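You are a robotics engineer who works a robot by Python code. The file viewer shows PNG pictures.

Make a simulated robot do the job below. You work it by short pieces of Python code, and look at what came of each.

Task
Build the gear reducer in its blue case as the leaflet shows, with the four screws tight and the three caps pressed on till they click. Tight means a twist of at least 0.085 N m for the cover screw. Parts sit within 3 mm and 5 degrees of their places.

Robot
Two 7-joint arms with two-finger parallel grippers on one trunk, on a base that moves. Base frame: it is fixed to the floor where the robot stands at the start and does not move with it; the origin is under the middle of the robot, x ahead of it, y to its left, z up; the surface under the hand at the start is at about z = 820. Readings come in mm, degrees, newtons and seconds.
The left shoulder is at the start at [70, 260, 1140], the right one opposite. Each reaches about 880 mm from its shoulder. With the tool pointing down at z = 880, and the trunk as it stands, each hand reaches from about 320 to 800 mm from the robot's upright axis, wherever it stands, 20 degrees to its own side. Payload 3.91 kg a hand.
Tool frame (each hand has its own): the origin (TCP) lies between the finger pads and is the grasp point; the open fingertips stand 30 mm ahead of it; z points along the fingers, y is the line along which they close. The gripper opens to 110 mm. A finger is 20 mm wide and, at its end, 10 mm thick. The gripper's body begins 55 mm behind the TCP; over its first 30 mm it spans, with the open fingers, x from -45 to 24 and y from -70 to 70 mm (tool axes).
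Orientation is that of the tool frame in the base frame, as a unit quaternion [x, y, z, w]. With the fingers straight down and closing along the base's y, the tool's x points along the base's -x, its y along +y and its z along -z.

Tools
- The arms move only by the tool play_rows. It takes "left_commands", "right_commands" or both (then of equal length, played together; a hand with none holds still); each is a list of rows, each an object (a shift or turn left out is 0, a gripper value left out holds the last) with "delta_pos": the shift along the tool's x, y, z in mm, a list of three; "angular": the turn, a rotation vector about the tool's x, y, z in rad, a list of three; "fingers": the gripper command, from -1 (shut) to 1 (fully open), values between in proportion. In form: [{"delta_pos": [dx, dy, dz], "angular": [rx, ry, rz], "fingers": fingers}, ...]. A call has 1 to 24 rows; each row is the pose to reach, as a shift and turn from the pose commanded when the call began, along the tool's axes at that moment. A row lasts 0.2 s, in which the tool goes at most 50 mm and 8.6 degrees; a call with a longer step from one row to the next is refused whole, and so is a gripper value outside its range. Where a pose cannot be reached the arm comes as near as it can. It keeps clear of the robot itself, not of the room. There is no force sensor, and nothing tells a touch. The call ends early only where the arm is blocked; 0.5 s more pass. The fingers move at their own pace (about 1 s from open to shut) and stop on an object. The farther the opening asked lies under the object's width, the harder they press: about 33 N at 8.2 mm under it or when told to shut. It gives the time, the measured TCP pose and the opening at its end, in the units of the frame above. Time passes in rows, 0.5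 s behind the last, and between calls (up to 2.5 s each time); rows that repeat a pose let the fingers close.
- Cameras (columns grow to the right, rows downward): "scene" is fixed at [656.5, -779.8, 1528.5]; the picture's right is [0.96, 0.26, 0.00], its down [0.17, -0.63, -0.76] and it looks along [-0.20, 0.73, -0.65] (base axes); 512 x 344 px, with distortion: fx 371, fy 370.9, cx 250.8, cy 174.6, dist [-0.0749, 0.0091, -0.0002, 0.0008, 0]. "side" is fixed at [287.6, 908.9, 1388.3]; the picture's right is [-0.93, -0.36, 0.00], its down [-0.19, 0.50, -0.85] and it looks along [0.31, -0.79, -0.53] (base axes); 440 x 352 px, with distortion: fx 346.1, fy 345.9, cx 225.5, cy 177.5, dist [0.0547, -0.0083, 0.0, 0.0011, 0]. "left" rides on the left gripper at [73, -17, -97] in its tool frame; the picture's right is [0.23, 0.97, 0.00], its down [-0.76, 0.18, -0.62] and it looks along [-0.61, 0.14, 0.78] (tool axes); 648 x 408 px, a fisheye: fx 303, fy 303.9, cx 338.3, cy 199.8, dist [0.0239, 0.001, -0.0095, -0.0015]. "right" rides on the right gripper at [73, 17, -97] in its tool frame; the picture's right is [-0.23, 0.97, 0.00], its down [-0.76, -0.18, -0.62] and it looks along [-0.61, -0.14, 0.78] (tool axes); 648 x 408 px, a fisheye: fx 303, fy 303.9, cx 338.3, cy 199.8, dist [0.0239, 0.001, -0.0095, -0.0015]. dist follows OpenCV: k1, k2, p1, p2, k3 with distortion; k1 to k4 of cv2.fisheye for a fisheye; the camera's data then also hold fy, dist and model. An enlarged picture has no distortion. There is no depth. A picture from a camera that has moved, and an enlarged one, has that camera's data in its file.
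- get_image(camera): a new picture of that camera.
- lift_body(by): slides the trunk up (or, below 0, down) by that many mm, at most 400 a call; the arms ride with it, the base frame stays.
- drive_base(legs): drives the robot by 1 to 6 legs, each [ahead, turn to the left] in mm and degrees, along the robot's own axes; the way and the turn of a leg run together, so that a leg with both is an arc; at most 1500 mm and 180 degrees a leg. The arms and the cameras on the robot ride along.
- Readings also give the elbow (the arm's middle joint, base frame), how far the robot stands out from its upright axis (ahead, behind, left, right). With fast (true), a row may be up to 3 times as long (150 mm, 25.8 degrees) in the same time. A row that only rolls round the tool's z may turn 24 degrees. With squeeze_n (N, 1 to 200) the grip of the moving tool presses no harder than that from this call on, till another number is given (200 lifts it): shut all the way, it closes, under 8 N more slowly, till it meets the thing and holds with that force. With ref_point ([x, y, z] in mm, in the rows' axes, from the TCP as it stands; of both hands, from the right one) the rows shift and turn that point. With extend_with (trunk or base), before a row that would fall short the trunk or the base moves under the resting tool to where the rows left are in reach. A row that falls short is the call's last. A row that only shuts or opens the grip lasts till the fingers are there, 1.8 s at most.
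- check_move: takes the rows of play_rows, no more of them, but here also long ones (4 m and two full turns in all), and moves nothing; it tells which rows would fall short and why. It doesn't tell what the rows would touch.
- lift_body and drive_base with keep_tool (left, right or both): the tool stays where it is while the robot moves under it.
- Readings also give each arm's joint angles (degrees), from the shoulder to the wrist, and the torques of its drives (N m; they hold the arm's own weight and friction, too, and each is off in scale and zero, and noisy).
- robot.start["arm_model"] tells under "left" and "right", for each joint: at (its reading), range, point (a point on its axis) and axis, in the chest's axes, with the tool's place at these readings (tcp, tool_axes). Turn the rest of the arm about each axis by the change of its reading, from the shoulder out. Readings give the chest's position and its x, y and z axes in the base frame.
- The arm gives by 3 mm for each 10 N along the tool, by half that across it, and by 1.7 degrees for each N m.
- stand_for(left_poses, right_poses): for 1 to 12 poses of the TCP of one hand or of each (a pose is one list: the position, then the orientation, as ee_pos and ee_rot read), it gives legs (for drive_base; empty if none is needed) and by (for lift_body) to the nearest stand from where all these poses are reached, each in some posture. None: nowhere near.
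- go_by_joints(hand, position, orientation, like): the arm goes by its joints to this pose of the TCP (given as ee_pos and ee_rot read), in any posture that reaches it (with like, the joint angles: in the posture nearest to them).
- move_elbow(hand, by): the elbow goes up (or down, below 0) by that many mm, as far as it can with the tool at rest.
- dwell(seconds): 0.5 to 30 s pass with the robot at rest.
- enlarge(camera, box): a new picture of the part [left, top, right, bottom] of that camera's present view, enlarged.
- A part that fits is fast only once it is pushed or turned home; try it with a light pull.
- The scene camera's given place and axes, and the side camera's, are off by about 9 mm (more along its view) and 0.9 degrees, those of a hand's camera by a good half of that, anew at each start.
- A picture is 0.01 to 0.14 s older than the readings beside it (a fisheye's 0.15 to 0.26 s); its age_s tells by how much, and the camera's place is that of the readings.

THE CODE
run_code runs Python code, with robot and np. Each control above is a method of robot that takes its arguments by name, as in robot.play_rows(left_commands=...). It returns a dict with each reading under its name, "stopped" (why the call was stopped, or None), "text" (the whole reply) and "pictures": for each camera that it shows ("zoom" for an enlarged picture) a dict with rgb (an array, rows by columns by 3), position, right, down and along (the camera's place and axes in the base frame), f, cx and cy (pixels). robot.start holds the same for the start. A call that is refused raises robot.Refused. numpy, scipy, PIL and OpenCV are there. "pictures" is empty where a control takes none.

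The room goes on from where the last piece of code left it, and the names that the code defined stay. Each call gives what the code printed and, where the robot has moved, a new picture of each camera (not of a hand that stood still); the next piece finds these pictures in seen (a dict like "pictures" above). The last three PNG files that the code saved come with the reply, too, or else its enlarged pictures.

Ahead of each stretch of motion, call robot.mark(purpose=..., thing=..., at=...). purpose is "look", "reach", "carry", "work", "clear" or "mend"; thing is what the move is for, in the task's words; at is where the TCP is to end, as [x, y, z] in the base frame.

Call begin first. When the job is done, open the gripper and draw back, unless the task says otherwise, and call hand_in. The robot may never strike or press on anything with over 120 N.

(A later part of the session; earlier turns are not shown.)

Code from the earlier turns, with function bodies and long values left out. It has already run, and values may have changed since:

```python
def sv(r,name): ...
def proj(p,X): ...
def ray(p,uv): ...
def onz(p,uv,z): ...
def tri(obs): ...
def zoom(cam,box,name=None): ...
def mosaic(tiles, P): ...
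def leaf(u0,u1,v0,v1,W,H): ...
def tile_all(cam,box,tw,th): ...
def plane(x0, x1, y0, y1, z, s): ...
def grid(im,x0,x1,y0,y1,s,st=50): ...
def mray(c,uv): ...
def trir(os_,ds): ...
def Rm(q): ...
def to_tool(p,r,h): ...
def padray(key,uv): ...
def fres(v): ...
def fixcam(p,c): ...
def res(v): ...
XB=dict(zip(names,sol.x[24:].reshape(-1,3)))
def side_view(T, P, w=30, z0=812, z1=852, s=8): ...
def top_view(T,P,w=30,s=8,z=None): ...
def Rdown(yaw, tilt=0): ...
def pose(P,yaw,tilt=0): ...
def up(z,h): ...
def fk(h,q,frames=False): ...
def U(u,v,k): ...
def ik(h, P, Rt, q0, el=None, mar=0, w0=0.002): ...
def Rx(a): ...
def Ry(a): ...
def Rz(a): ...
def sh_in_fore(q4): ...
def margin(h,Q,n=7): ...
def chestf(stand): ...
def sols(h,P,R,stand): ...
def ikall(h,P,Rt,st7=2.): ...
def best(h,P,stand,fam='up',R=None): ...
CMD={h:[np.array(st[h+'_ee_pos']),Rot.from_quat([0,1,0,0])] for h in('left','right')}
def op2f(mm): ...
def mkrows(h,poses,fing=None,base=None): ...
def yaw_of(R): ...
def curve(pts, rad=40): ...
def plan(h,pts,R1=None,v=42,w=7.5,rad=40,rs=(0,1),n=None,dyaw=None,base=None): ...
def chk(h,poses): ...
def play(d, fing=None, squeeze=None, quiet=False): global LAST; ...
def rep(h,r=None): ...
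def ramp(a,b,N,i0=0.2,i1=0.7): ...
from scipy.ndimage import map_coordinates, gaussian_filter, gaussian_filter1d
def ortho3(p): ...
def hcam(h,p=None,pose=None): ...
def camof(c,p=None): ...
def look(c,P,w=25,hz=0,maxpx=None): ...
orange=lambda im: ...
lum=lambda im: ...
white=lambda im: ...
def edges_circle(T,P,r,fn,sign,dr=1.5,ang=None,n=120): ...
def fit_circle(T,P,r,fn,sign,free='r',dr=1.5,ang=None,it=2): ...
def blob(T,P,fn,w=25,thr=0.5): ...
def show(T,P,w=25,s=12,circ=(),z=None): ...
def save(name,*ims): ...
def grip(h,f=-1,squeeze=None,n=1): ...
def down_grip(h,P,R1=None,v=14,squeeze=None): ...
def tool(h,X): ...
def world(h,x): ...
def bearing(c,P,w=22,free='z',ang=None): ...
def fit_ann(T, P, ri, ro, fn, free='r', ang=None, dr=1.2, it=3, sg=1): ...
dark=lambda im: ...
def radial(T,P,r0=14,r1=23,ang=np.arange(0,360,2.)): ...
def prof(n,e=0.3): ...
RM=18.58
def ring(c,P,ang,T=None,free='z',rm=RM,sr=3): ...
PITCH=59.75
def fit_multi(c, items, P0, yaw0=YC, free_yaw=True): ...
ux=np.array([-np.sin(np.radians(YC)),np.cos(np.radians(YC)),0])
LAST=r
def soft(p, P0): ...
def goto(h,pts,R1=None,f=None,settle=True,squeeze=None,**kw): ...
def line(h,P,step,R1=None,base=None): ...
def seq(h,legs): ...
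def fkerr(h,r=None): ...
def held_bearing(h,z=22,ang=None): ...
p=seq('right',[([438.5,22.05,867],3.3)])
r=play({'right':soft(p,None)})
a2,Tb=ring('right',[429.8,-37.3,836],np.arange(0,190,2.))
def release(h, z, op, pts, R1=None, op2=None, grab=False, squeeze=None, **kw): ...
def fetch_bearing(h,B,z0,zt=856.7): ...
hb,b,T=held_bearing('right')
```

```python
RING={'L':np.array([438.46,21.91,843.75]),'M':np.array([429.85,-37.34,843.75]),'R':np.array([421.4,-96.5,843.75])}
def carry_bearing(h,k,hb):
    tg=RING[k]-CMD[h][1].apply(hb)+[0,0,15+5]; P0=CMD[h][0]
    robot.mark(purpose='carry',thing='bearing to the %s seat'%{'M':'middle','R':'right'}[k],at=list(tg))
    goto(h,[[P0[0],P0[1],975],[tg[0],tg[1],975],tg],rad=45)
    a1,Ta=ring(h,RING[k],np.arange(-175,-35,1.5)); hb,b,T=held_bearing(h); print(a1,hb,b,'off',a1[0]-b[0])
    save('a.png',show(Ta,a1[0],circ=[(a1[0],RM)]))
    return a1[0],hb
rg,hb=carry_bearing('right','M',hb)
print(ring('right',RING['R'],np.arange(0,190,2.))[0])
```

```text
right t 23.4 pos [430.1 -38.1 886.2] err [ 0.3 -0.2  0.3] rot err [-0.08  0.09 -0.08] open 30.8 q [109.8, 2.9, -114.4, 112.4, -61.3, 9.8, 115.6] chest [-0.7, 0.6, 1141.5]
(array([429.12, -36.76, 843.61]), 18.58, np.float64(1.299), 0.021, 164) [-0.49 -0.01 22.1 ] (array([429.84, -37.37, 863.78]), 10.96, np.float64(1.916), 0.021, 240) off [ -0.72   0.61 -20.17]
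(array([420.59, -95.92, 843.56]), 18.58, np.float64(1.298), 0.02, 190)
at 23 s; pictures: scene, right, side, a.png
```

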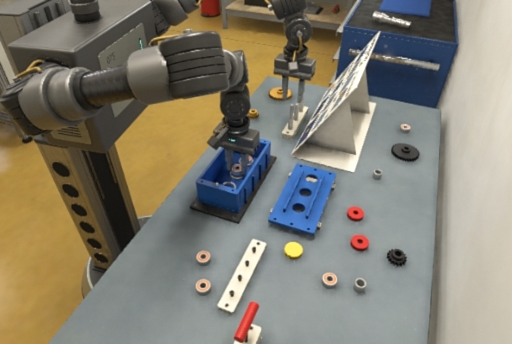

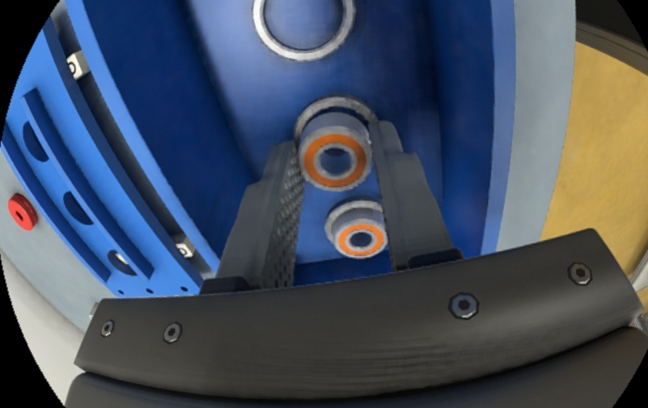

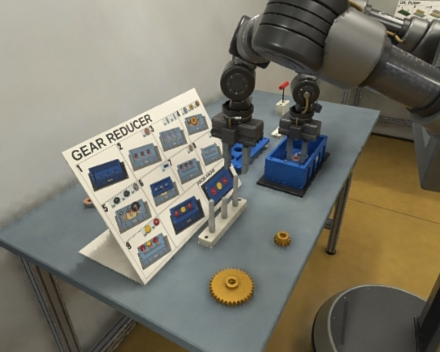

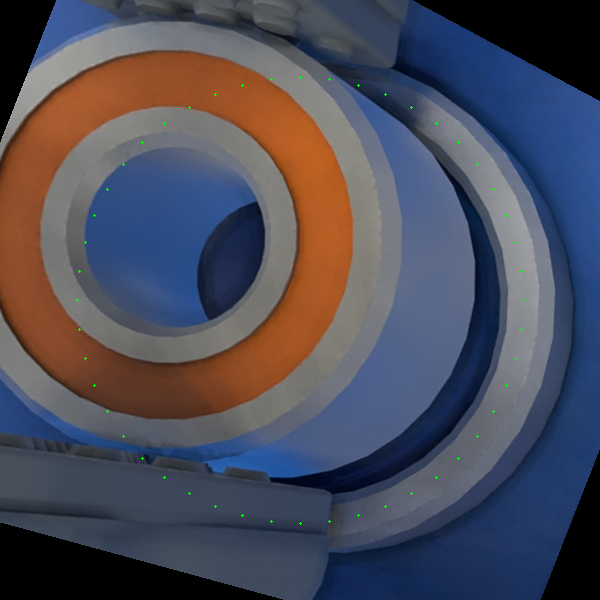

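```python
def insert_bearing(h,rg,hb,push=3.5):
    tg=rg-CMD[h][1].apply(hb); zs=tg[2]+9.45
    robot.mark(purpose='work',thing='press the bearing into its seat',at=[tg[0],tg[1],zs-push])
    p=seq(h,[([tg[0],tg[1],tg[2]+17],5),([tg[0],tg[1],zs-push],3)])
    play({h:soft(p,None)})
    a1,Ta=ring(h,rg-[0,0,push],np.arange(-160,-50,1.5)); hb2,b,T=held_bearing(h); print(a1,hb2,'top above rim',b[0][2]-a1[0][2])
    save('a.png',T[0]['rgb']); return zs,b[0][2]-a1[0][2]
zs,dd=insert_bearing('right',rg,hb)
if dd<10.3:
    fetch_bearing('right',XB['bB']+[.5,-.3,0],zs)
    hb,b,T=held_bearing('right'); print(hb,b)
    RING['R']=np.array([420.6,-95.9,843.6])
    rg,hb=carry_bearing('right','R',hb)
```

```text
right t 24.7 pos [428.6 -37.7 875.3] err [-0.4 -0.5  3.6] rot err [-0.08  0.09 -0.08] open 30.8 q [108.3, 2.5, -115.0, 111.8, -61.1, 8.5, 115.3] chest [-1.1, -1.2, 1141.0]
(array([428.89, -37.14, 840.71]), 18.58, np.float64(1.289), 0.021, 125) [-0.45  0.01 22.  ] top above rim 8.952547746730147
right t 29.5 pos [ 431.  -318.6  856.7] err [-0.9 -0.2  0. ] rot err [-0.08  0.09  0.08] open 31.2 q [108.8, 46.0, -123.3, 123.8, -66.8, 0.3, 81.9] chest [-0.8, -0.7, 1141.3]
[ 0.38  0.01 21.61] (array([ 431.87, -318.81,  835.09]), 10.96, np.float64(1.929), 0.021, 240)
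right t 32.6 pos [421.9 -96.1 884. ] err [ 1.2 -0.6 -1.2] rot err [0.01 0.16 0.08] open 31.2 q [108.2, 12.1, -112.7, 120.2, -65.1, 6.3, 113.9] chest [0.5, 0.6, 1139.5]
(array([421.21, -95.61, 837.74]), 18.58, np.float64(1.72), 0.051, 183) [ 0.38 -0.   21.63] (array([420.62, -95.91, 863.57]), 10.96, np.float64(1.911), 0.022, 240) off [  0.59   0.3  -25.83]
at 33 s; pictures: scene, right, side, a.png
```

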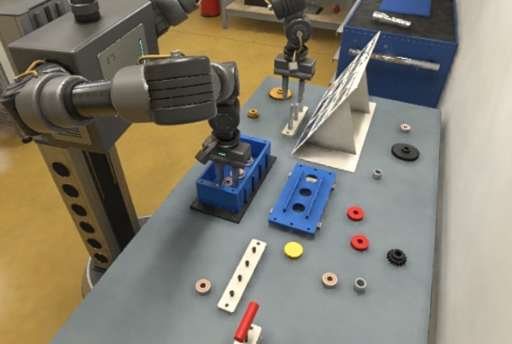

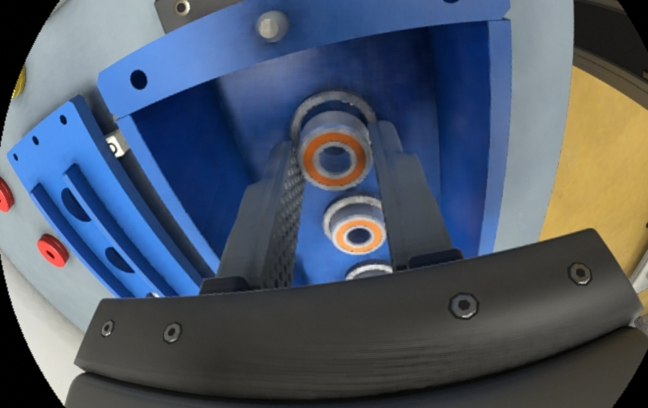

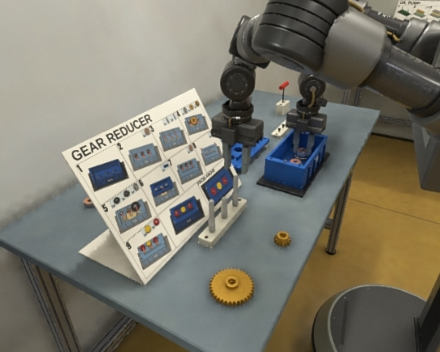

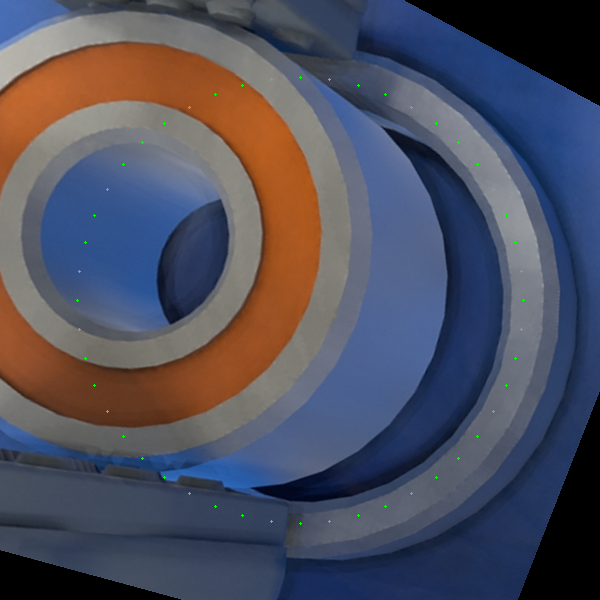

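```python
from scipy.optimize import minimize
def samp(T,fn,X,sig=1.0):
    t=T[0]
    key=('f',fn,sig)
    if key not in t: t[key]=gaussian_filter(fn(t['rgb'].astype(float)),sig)
    uv=proj(t,X.reshape(-1,3)); return map_coordinates(t[key],[uv[:,1],uv[:,0]],order=1,mode='nearest').reshape(X.shape[:-1])
def circ_score(T,P,specs,e=0.2):
    # specs: (r, dz, fn, sign, ang)
    s=0
    for r_,dz,fn,sg,ang in specs:
        a=np.radians(ang); u=np.c_[np.cos(a),np.sin(a),0*a]; C=np.array(P)+[0,0,dz]
        g=samp(T,fn,C+u*(r_+e))-samp(T,fn,C+u*(r_-e)); g=g*sg if sg else np.abs(g)
        s+=np.mean(np.sign(g)*np.sqrt(np.abs(g)))
    return s
def circ_search(T,P,specs,sxy=2.5,sz=3,step=0.25,e=0.2):
    o=T[0]['position']; P=np.array(P,float); d=(P-o)/(P-o)[2]; L=[]
    for dz in np.arange(-sz,sz+.01,1.0) if sz else [0]:
        for dx in np.arange(-sxy,sxy+.01,step):
            for dy in np.arange(-sxy,sxy+.01,step):
                Q=P+d*dz+[dx,dy,0]; L.append((circ_score(T,Q,specs,e),dx,dy,dz))
    L.sort(reverse=True); v0=np.array(L[0][1:])
    f=lambda v:-circ_score(T,P+d*(v[2] if sz else 0)+[v[0],v[1],0],specs,e*0.6)
    so=minimize(f,v0,method='Nelder-Mead',options=dict(initial_simplex=v0+np.array([[0,0,0],[.1,0,0],[0,.1,0],[0,0,.5]]),xatol=.005,fatol=1e-4)); v=so.x
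    return P+d*(v[2] if sz else 0)+[v[0],v[1],0],round(-so.fun,2)
def ring2(c,P,ang,T=None):
    T=T or look(c,P,24)
    Q,s=circ_search(T,P,[(RM-1.3,0,white,1,ang),(RM+1.3,0,white,-1,ang)]); return Q,s,T
q,s,Ta=ring2('right',RING['R'],np.arange(-165,-35,2.)); print(q,s)
Pm=RING['M']+[0,0,9.45]; Tm=look('right',Pm,22); bm=fit_ann(Tm,blob(Tm,Pm,orange,w=20),9.04,12.88,orange,free='z'); print(bm, bm[0]-ux*PITCH-[0,0,9.45])
save('a.png',show(Ta,q,circ=[(q,RM-1.3),(q,RM+1.3)]),show(Tm,bm[0],circ=[(bm[0],12.88)]))
```

```text
[420.51 -97.26 841.88] 9.94
(array([429.22, -37.88, 851.16]), 10.96, np.float64(1.825), 0.064, 240) [420.95 -97.06 841.71]
at 33 s; pictures: a.png
```

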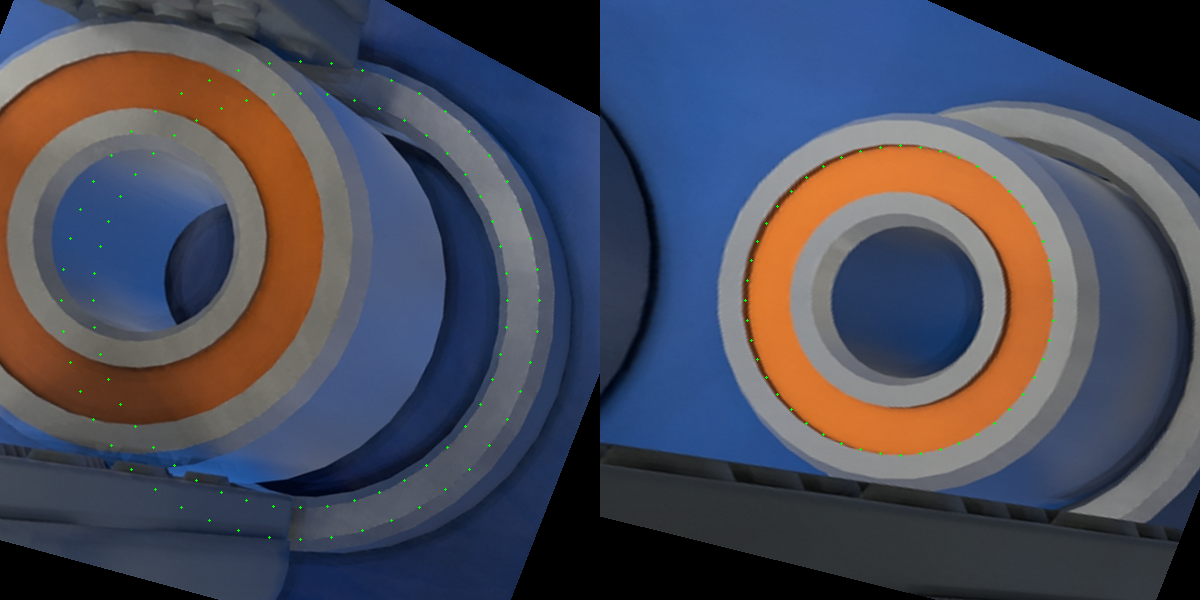

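```python
def wait(s=0.5):
    global LAST
    LAST=robot.dwell(seconds=s); return LAST
wait(); rep('right'); print(fkerr('right'))
q,s,Ta=ring2('right',RING['R'],np.arange(-165,-35,2.)); print(q,s)
Pm=RING['M']+[0,0,9.45]; Tm=look('right',Pm,22); bm=fit_ann(Tm,blob(Tm,Pm,orange,w=20),9.04,12.88,orange,free='z'); print(bm, bm[0]-ux*PITCH-[0,0,9.45])
```

```text
right t 33.1 pos [421.9 -96.  884.1] err [ 1.2 -0.5 -1.1] rot err [0.01 0.16 0.08] open 31.2 q [108.2, 12.1, -112.7, 120.2, -65.1, 6.3, 113.9] chest [0.5, 0.7, 1139.5]
[ 0.88  1.08 -0.34]
[420.3  -96.86 843.97] 9.98
(array([429.03, -37.47, 853.17]), 10.96, np.float64(1.819), 0.064, 240) [420.77 -96.64 843.72]
at 33 s; pictures: scene, side, 289_zoom.png, 290_zoom.png
```

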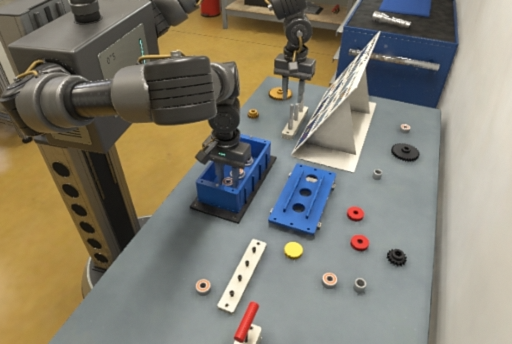

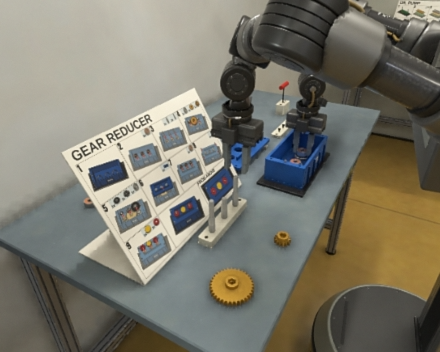

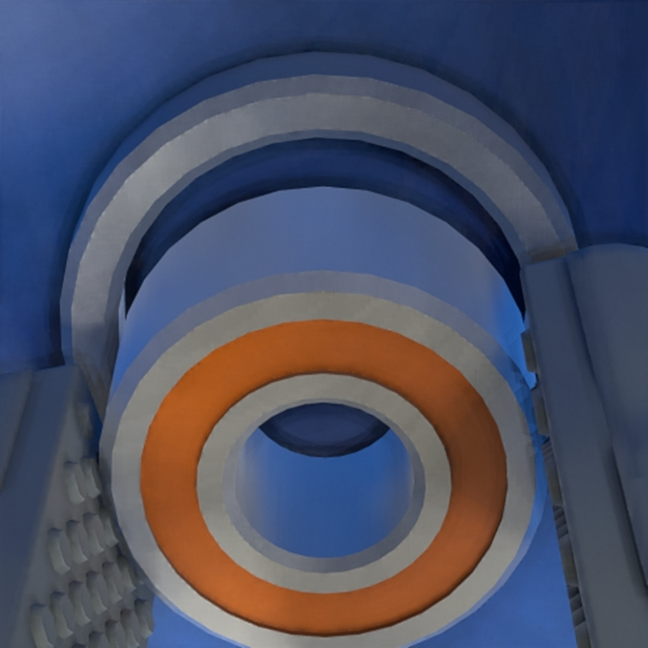

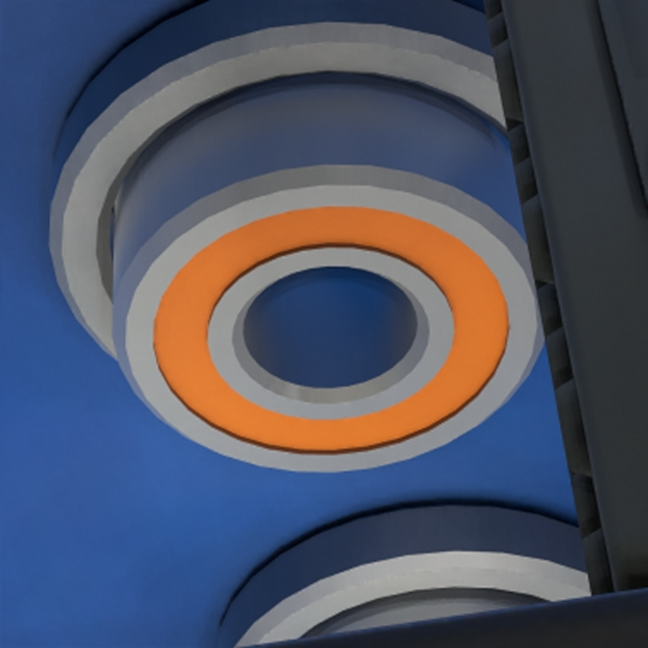

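```python
zs,dd=insert_bearing('right',np.array([420.4,-96.8,843.9]),hb)
ims=[]
for n in('shaftR','shaftM'):
    Ts=look('left',XB[n],12); q,s=circ_search(Ts,XB[n],[(4.45,0,lum,0,np.arange(0,360,6.))],sz=0); o=fit_circle(Ts,q,4.45,lum,0,dr=.5); print(n,XB[n],q,s,o); ims.append(show(Ts,q,w=12,s=20,circ=[o[:2]]))
Tr_=look('left',XB['shaftM']*[1,1,0]+[0,0,838.7],16); ims.append(show(Tr_,XB['shaftM']*[1,1,0]+[0,0,838.7],w=12,s=20))
save('b.png',*ims)
```

```text
right t 34.4 pos [420.9 -96.1 875.5] err [0.5 0.3 4. ] rot err [0.09 0.08 0.08] open 31.2 q [106.8, 12.0, -113.3, 120.0, -64.9, 4.8, 113.5] chest [0.0, 0.5, 1140.4]
(array([420.82, -96.93, 840.58]), 18.58, np.float64(1.301), 0.021, 134) [ 0.44  0.01 21.51] top above rim 9.394271001408242
shaftR [530.49 220.   926.24] [530.86 220.54 926.24] 4.01 (array([530.86, 220.54, 926.24]), np.float64(4.4729140382952615), 0.021561674691710664, 103)
shaftM [538.52 277.65 897.01] [538.64 277.96 897.01] 4.21 (array([538.66, 277.96, 897.01]), np.float64(4.474533070445509), 0.019585813055050583, 118)
at 34 s; pictures: scene, right, side, a.png, b.png
```

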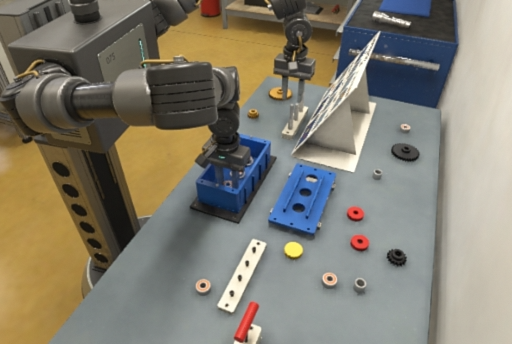

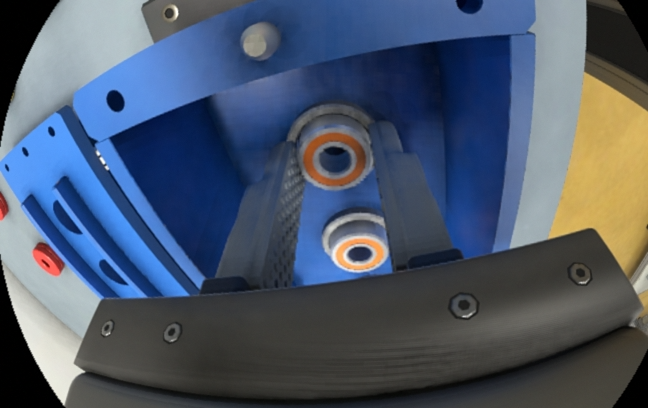

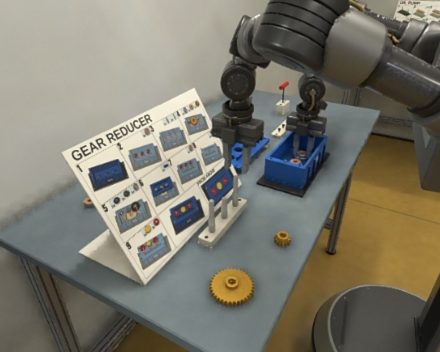

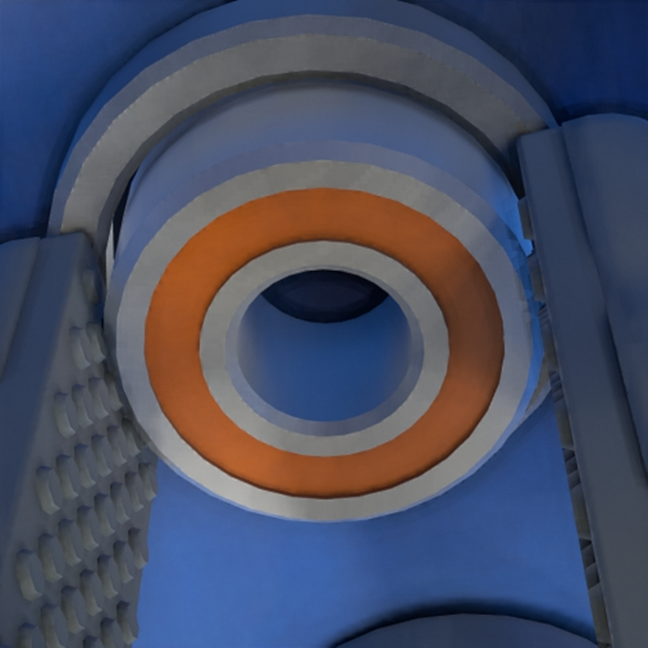

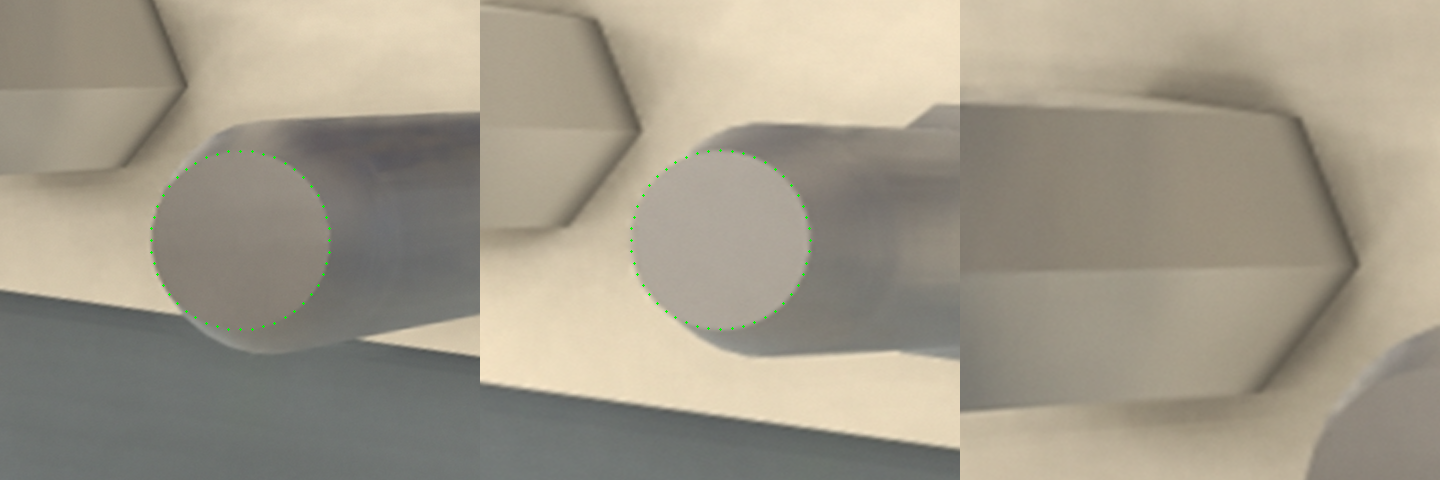

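```python
P0,R0=CMD['right']; a=[(np.array([P0[0],P0[1],zs]),R0)]*2
pr=a+plan('right',[[P0[0],P0[1],975],[480,-350,1000]],base=a[-1],rad=45)
pl=plan('left',[[530.8,220.4,886]],v=22); pl=[tuple(CMD['left'])]*2+pl
fl=[None]*len(pl)+[None,-1]; pl=pl+[pl[-1]]*2
robot.mark(purpose='reach',thing='first long shaft (right hand draws back)',at=[530.8,220.4,886])
play({'right':pr,'left':pl},{'right':[None,op2f(44)],'left':fl})
T=look('left',[530.8,220.4,838],14,hz=90); save('a.png',T[0]['rgb'])
```

```text
right t 38.0 pos [ 479.7 -350.7  998.5] err [-0.3 -0.7 -1.5] rot err [0.09 0.08 0.08] open 44.0 q [129.7, 45.0, -125.9, 112.7, -74.0, 22.5, 70.1] chest [0.2, 0.7, 1139.0]
left t 38.0 pos [530.3 220.6 885.6] err [-0.5  0.2 -0.4] rot err [ 0.32 -0.02 -0.  ] open 13.1 q [110.6, 25.6, -123.2, 102.5, -63.1, 12.9, -113.3] chest [0.2, 0.7, 1139.0]
at 38 s; pictures: scene, right, left, side, a.png
```

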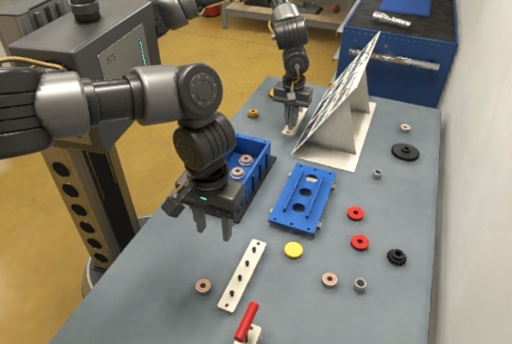

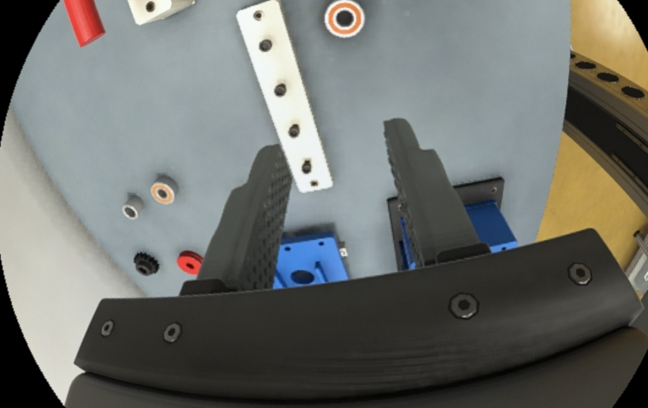

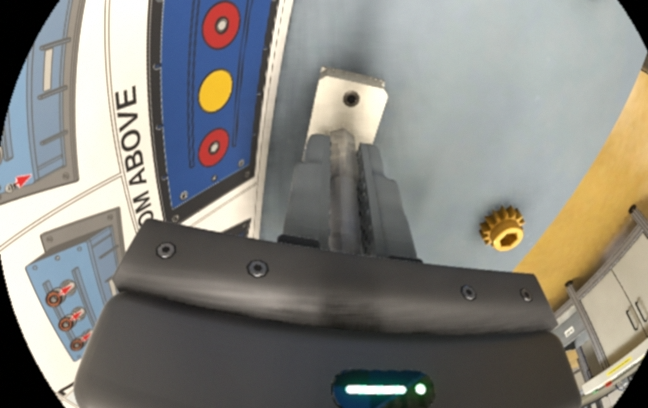

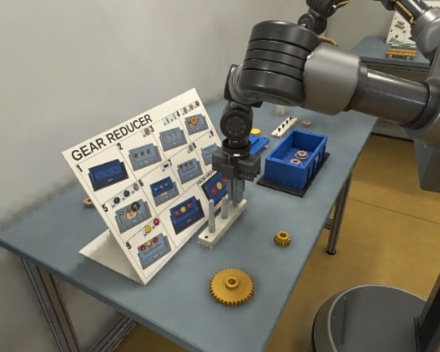

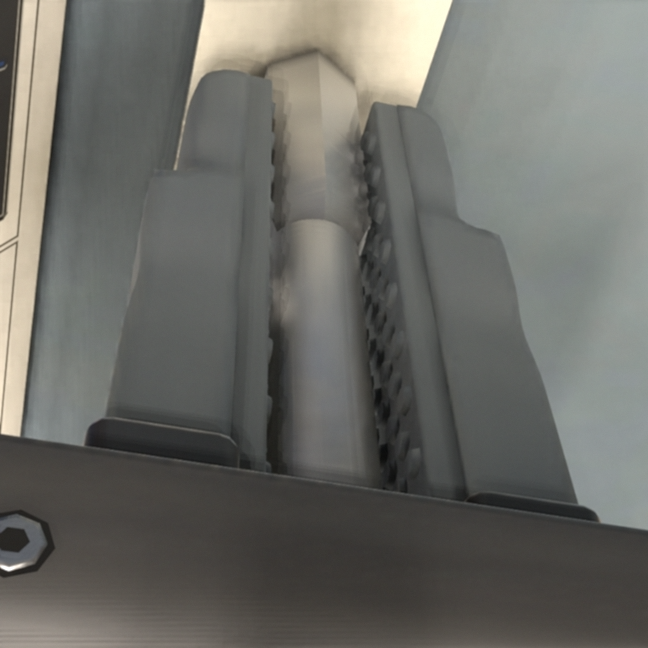

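```python
BT={k:v for k,v in(('L',np.array([437.6,21.6,853.3])),('M',np.array([429.1,-37.5,853.3])),('R',np.array([420.6,-96.6,853.3])))}
def lift_carry(h,up,pts,R1=None,step=8,dwell=True,**kw):
    a=line(h,CMD[h][0]+[0,0,up],step); p=plan(h,pts,R1,base=a[-1],**kw)
    play({h:a+p},quiet=True)
    if dwell: wait()
    rep(h)
robot.mark(purpose='carry',thing='long shaft to the left bearing',at=[437.6,21.6,928])
lift_carry('left',18,[[530.8,220.4,1000],[437.6,21.6,1000],[437.6,21.6,928]])
T=look('left',BT['L'],22,hz=25)
save('a.png',T[0]['rgb'],show(T,BT['L'],circ=[(BT['L'],12.88)]))
Pt=world('left',[0,0,63])
save('b.png',*[side_view(look(c,Pt,20,hz=30),Pt,w=18,z0=Pt[2]-20,z1=Pt[2]+40,s=10) for c in('scene','side','left')])
```

```text
left t 42.0 pos [439.   23.5 927.1] err [ 1.4  1.9 -0.9] rot err [ 0.08 -0.09  0.08] open 13.1 q [112.8, 2.4, -109.1, 109.3, -65.6, 15.6, -81.4] chest [0.1, 0.8, 1138.8]
at 42 s; pictures: scene, left, side, a.png, b.png
```

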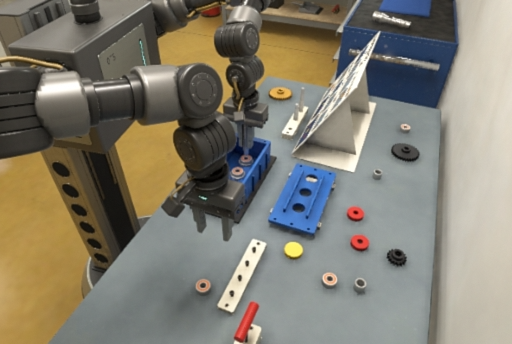

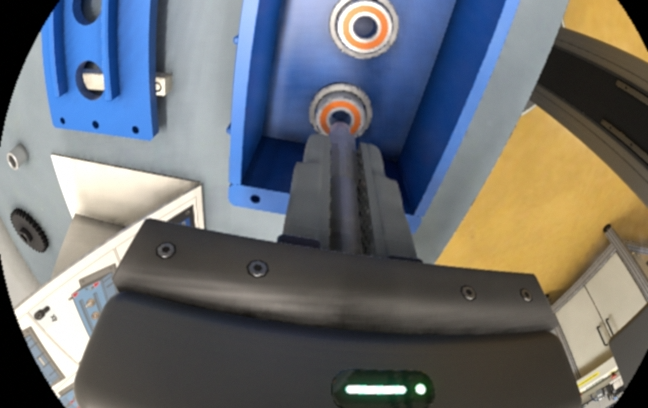

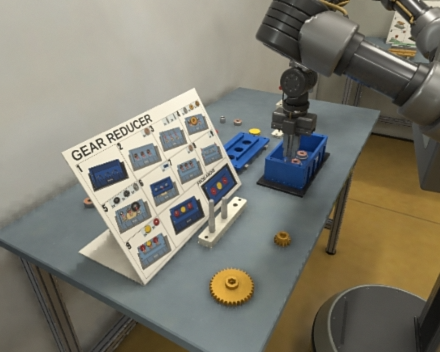

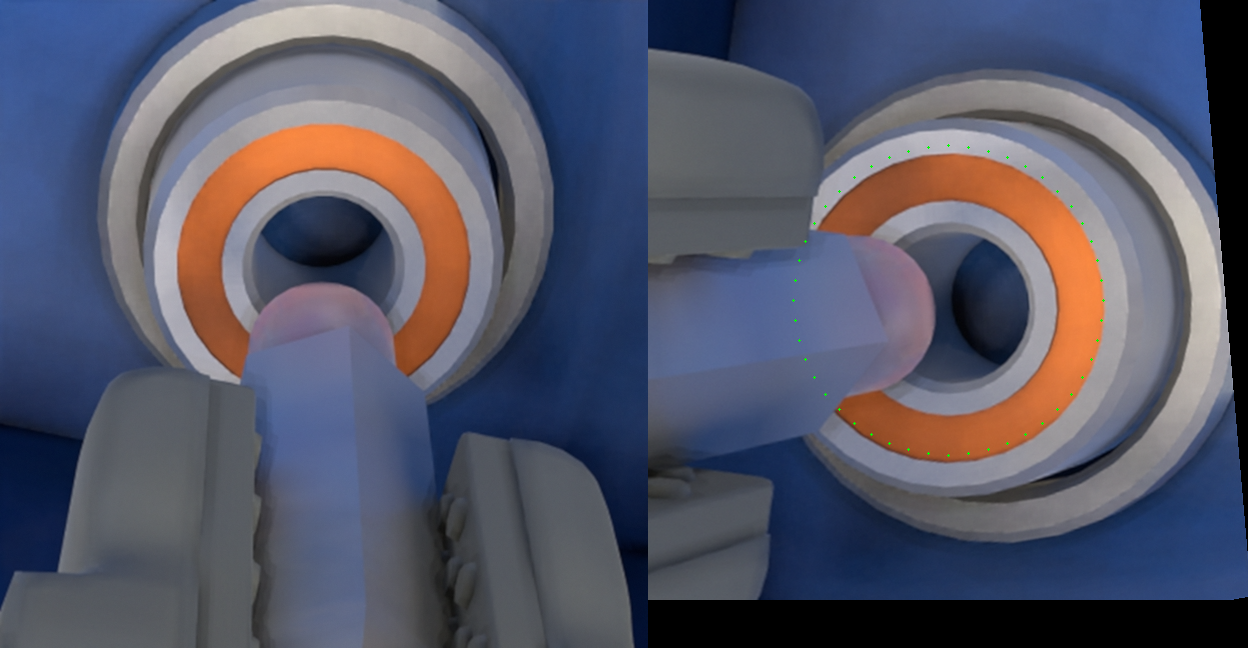

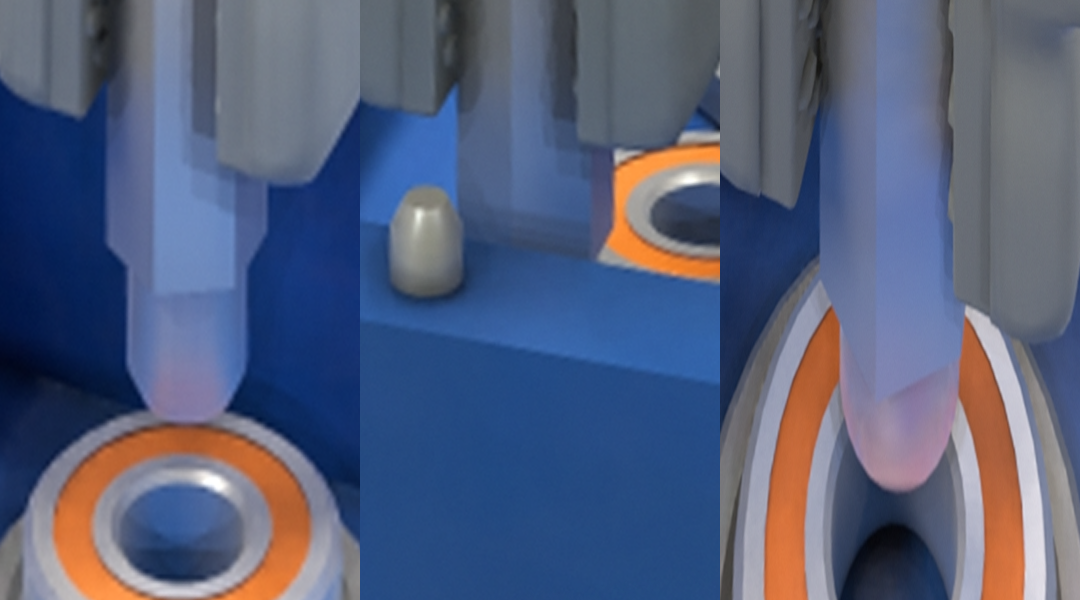

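```python
def bore(c,P,ang,T=None):
    T=T or look(c,P,20)
    q,s=circ_search(T,P,[(9.04,0,orange,1,ang),(12.88,0,orange,-1,ang)],sxy=3.5,sz=2,step=.35)
    return fit_ann(T,q,9.04,12.88,orange,free='z',ang=ang,dr=.6),T
angS=np.arange(-210,40,2.)
bl,Tq=bore('left',BT['L'],angS); bm,_=bore('left',BT['M'],np.arange(0,360,3.)); print(bl,bm,bm[0]+ux*PITCH)
def px2w(P,w,s,uv): return np.array([P[0]+w-uv[1]/s,P[1]+w-uv[0]/s,P[2]])
def at_z(o,X,z): return o+(X-o)*(z-o[2])/(X[2]-o[2])
X=px2w(BT['L'],25,12,(241,343)); print('hex corner in tool',tool('left',at_z(T[0]['position'],X,CMD['left'][0][2]-47.3)))
X=px2w(BT['L'],25,12,(287,315)); print('journal edge in tool',tool('left',at_z(T[0]['position'],X,CMD['left'][0][2]-58)))
```

```text
(array([436.93,  21.99, 852.04]), 10.96, np.float64(1.947), 0.02, 250) (array([428.54, -37.14, 851.92]), 10.96, np.float64(1.951), 0.02, 240) [436.8   22.04 851.92]
hex corner in tool [ 7.9   0.35 47.3 ]
journal edge in tool [ 6.25 -0.71 58.  ]
at 42 s; pictures: 309_zoom.png, 310_zoom.png
```

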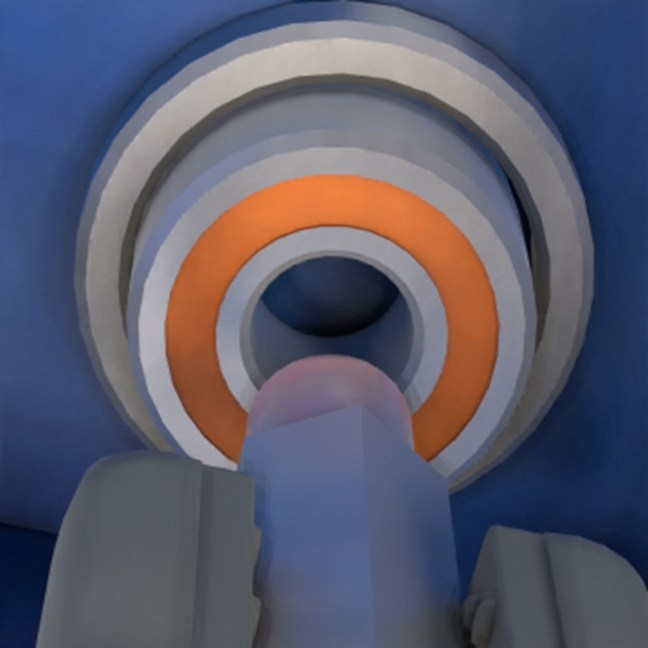

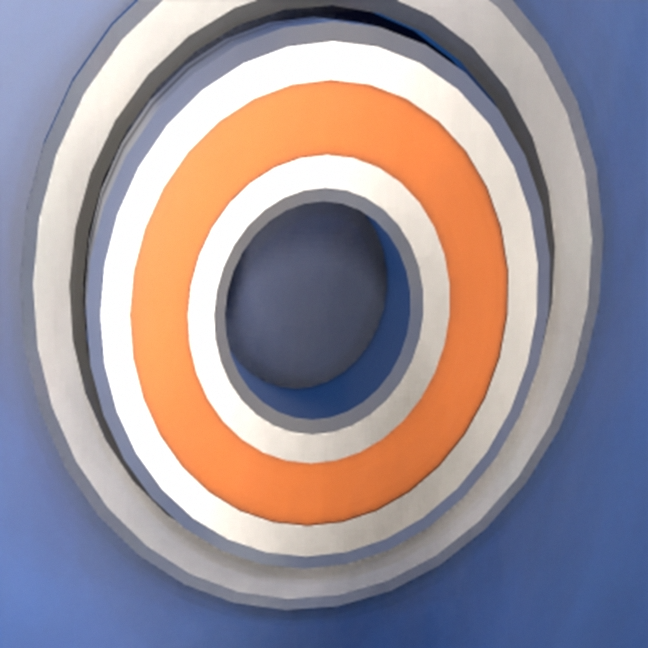

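```python
def insert_shaft(B,name):
    robot.mark(purpose='work',thing=name,at=[B[0],B[1],B[2]+45])
    p=seq('left',[([B[0],B[1],B[2]+66],6),([B[0],B[1],B[2]+45],4)])
    play({'left':soft(p,None)}); print(fkerr('left'))
    b,T=bore('left',B-[0,0,2.5],np.arange(-170,0,2.)); print(b,'TCP above seal',CMD['left'][0][2]-b[0][2])
    save('a.png',T[0]['rgb']); return CMD['left'][0][2]-b[0][2]
dd=insert_shaft(np.array([436.9,22.0,852.0]),'long shaft into the left bearing')
```

```text
left t 44.0 pos [436.3  23.  899.9] err [-0.6  1.   2.9] rot err [ 0.08 -0.09  0.08] open 13.1 q [109.5, 1.6, -110.9, 108.8, -64.7, 12.0, -81.6] chest [-0.3, 0.6, 1138.9]
[-0.13 -0.06  1.98]
(array([436.65,  22.68, 849.48]), 10.96, np.float64(1.948), 0.02, 153) TCP above seal 47.52314098931754
at 44 s; pictures: scene, left, side, a.png
```

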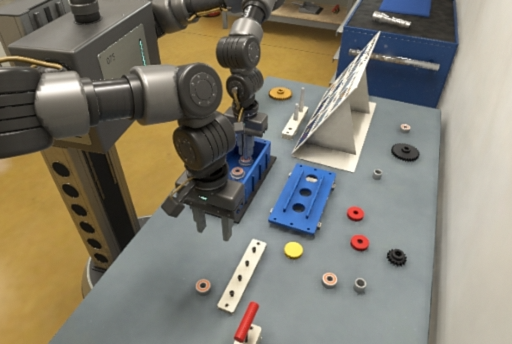

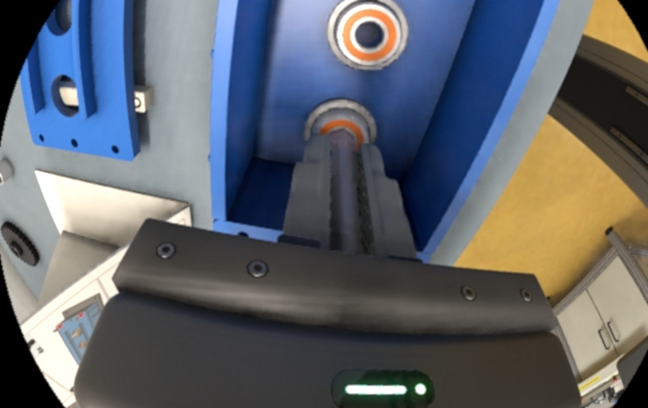

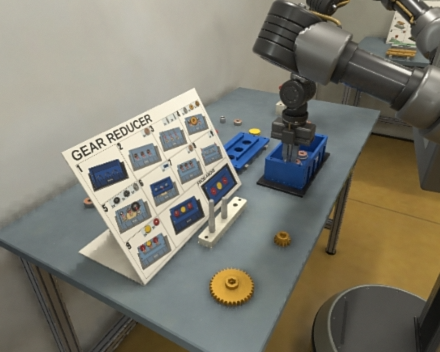

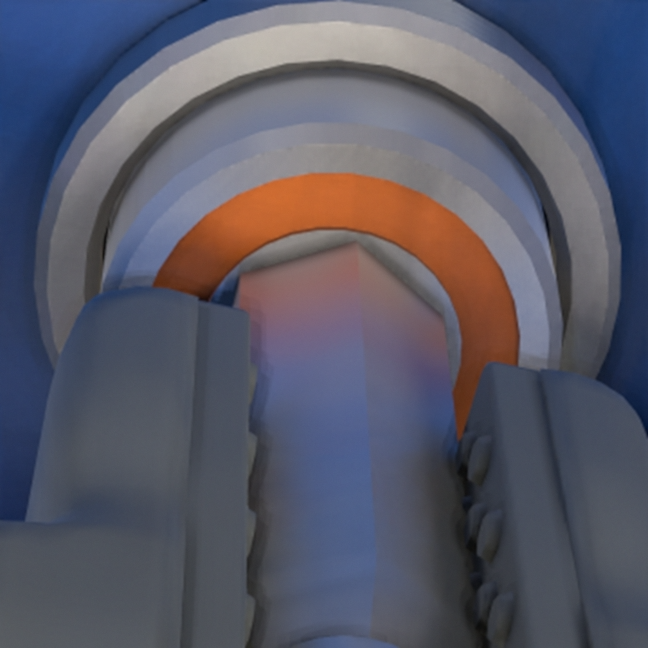

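```python
def fetch_shaft(X,z0,name):
    P0=CMD['left'][0]
    robot.mark(purpose='reach',thing=name,at=[X[0],X[1],886])
    release('left',z0,34,[[P0[0],P0[1],1005],[X[0],X[1],1005],[X[0],X[1],886]],grab=True,rad=28)
def carry_shaft(B,name):
    P0=CMD['left'][0]
    robot.mark(purpose='carry',thing=name,at=[B[0],B[1],927])
    lift_carry('left',18,[[P0[0],P0[1],1025],[B[0],B[1],1025],[B[0],B[1],927]],rad=35)
    b,T=bore('left',B,angS); print(b)
    T=look('left',b[0],22,hz=25)
    hexb=[world('left',[8.08*np.cos(a),8.08*np.sin(a),47.3]) for a in np.radians([-60,0,60])]
    save('a.png',show(T,b[0],circ=[(b[0],12.88)]+[(x,.1) for x in hexb]+[(world('left',[0,0,58]),6)]))
    return b[0]
fetch_shaft([538.7,278.0],899.5,'short shaft')
B=carry_shaft(np.array([428.6,-37.1,852.0]),'short shaft to the middle bearing')
```

```text
left t 48.9 pos [539.2 277.2 886.9] err [ 0.5 -0.8  0.9] rot err [ 0.16 -0.01  0.08] open 13.0 q [111.9, 31.7, -126.0, 100.7, -63.2, 13.8, -121.5] chest [-0.1, -1.4, 1137.8]
left t 54.1 pos [428.  -37.7 926.2] err [-0.6 -0.6 -0.8] rot err [ 0.16 -0.01  0.08] open 13.0 q [112.4, -6.3, -107.7, 102.0, -65.7, 17.6, -79.2] chest [1.0, 0.1, 1139.8]
(array([428.91, -36.57, 851.67]), 10.96, np.float64(1.938), 0.02, 250)
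at 54 s; pictures: scene, left, side, a.png
```

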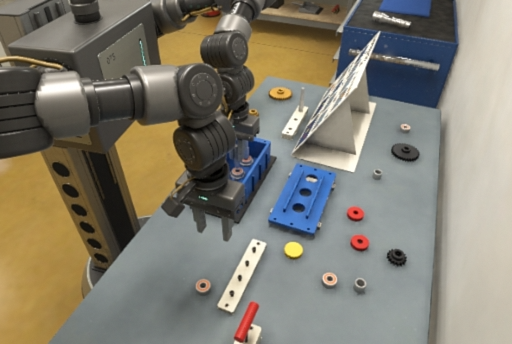

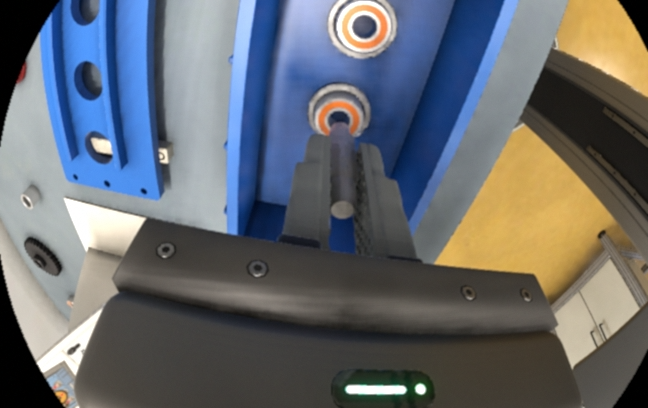

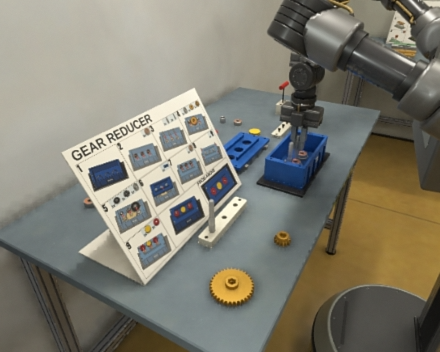

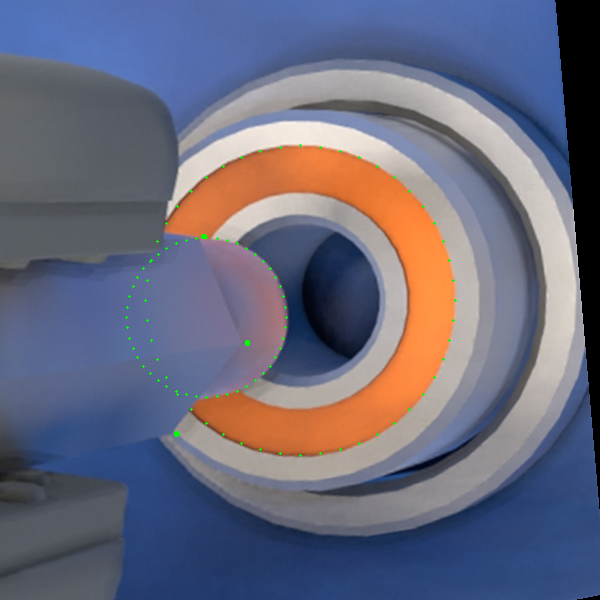

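```python
dd=insert_shaft(B+[0,.2,0],'short shaft into the middle bearing')
if dd<48.6:
    fetch_shaft([546.7,335.2],899.3,'second long shaft')
    B=carry_shaft(np.array([420.6,-95.9,851.7]),'long shaft to the right bearing')
```

```text
left t 55.9 pos [428.8 -36.8 901. ] err [-0.1 -0.4  4.3] rot err [-0.01 -0.16  0.08] open 13.0 q [109.4, -6.8, -109.6, 101.7, -64.7, 14.3, -79.5] chest [0.1, -1.3, 1139.4]
[ 0.74 -1.59  3.85]
(array([428.71, -35.84, 847.83]), 10.96, np.float64(1.94), 0.02, 157) TCP above seal 48.83443239623864
at 56 s; pictures: scene, left, side, a.png
```

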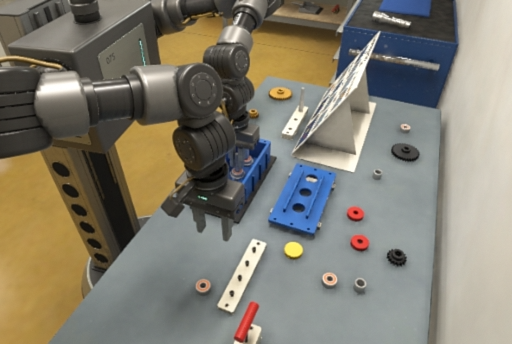

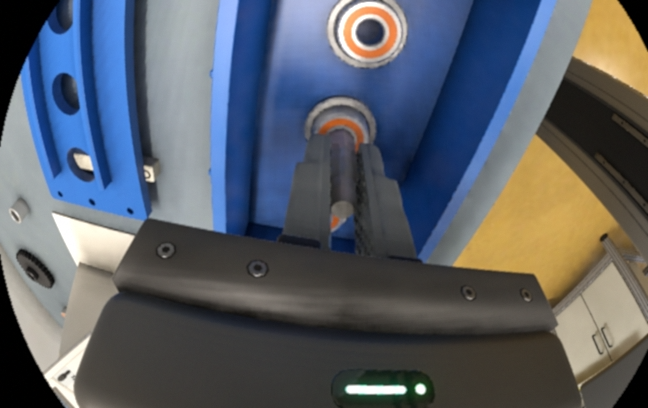

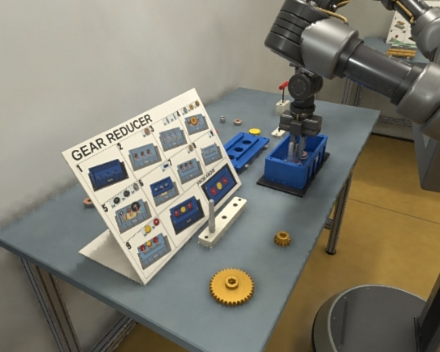

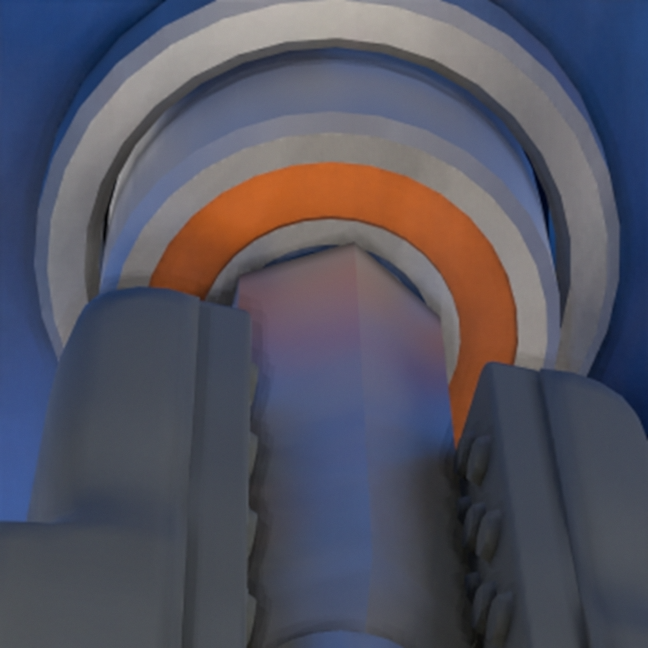

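```python
robot.mark(purpose='clear',thing='short shaft',at=[B[0],B[1],900.5])
P0,R0=CMD['left']; P=np.array([P0[0],P0[1],900.3])
play({'left':[(P,R0),(P,R0)]},{'left':[None,op2f(34)]})
b,T=bore('left',B,np.arange(-200,30,2.)); print(b)
Tt=look('left',b[0]+[0,0,58.5],12); q,s=circ_search(Tt,b[0]+[0,0,58.5],[(4.47,0,lum,0,np.arange(0,360,6.))],sz=3); print(q,s,q-b[0])
save('a.png',T[0]['rgb'],Tt[0]['rgb'])
```

```text
left t 56.8 pos [429.  -36.9 900.7] err [ 0.1 -0.5  0.4] rot err [ 0.08 -0.09  0.08] open 34.0 q [109.4, -6.9, -109.6, 101.7, -64.7, 14.4, -79.4] chest [0.7, -0.6, 1140.3]
(array([428.42, -36.14, 852.11]), 10.96, np.float64(1.941), 0.02, 230)
[428.88 -36.42 911.9 ] 6.55 [ 0.46 -0.28 59.79]
at 57 s; pictures: scene, left, side, a.png
```

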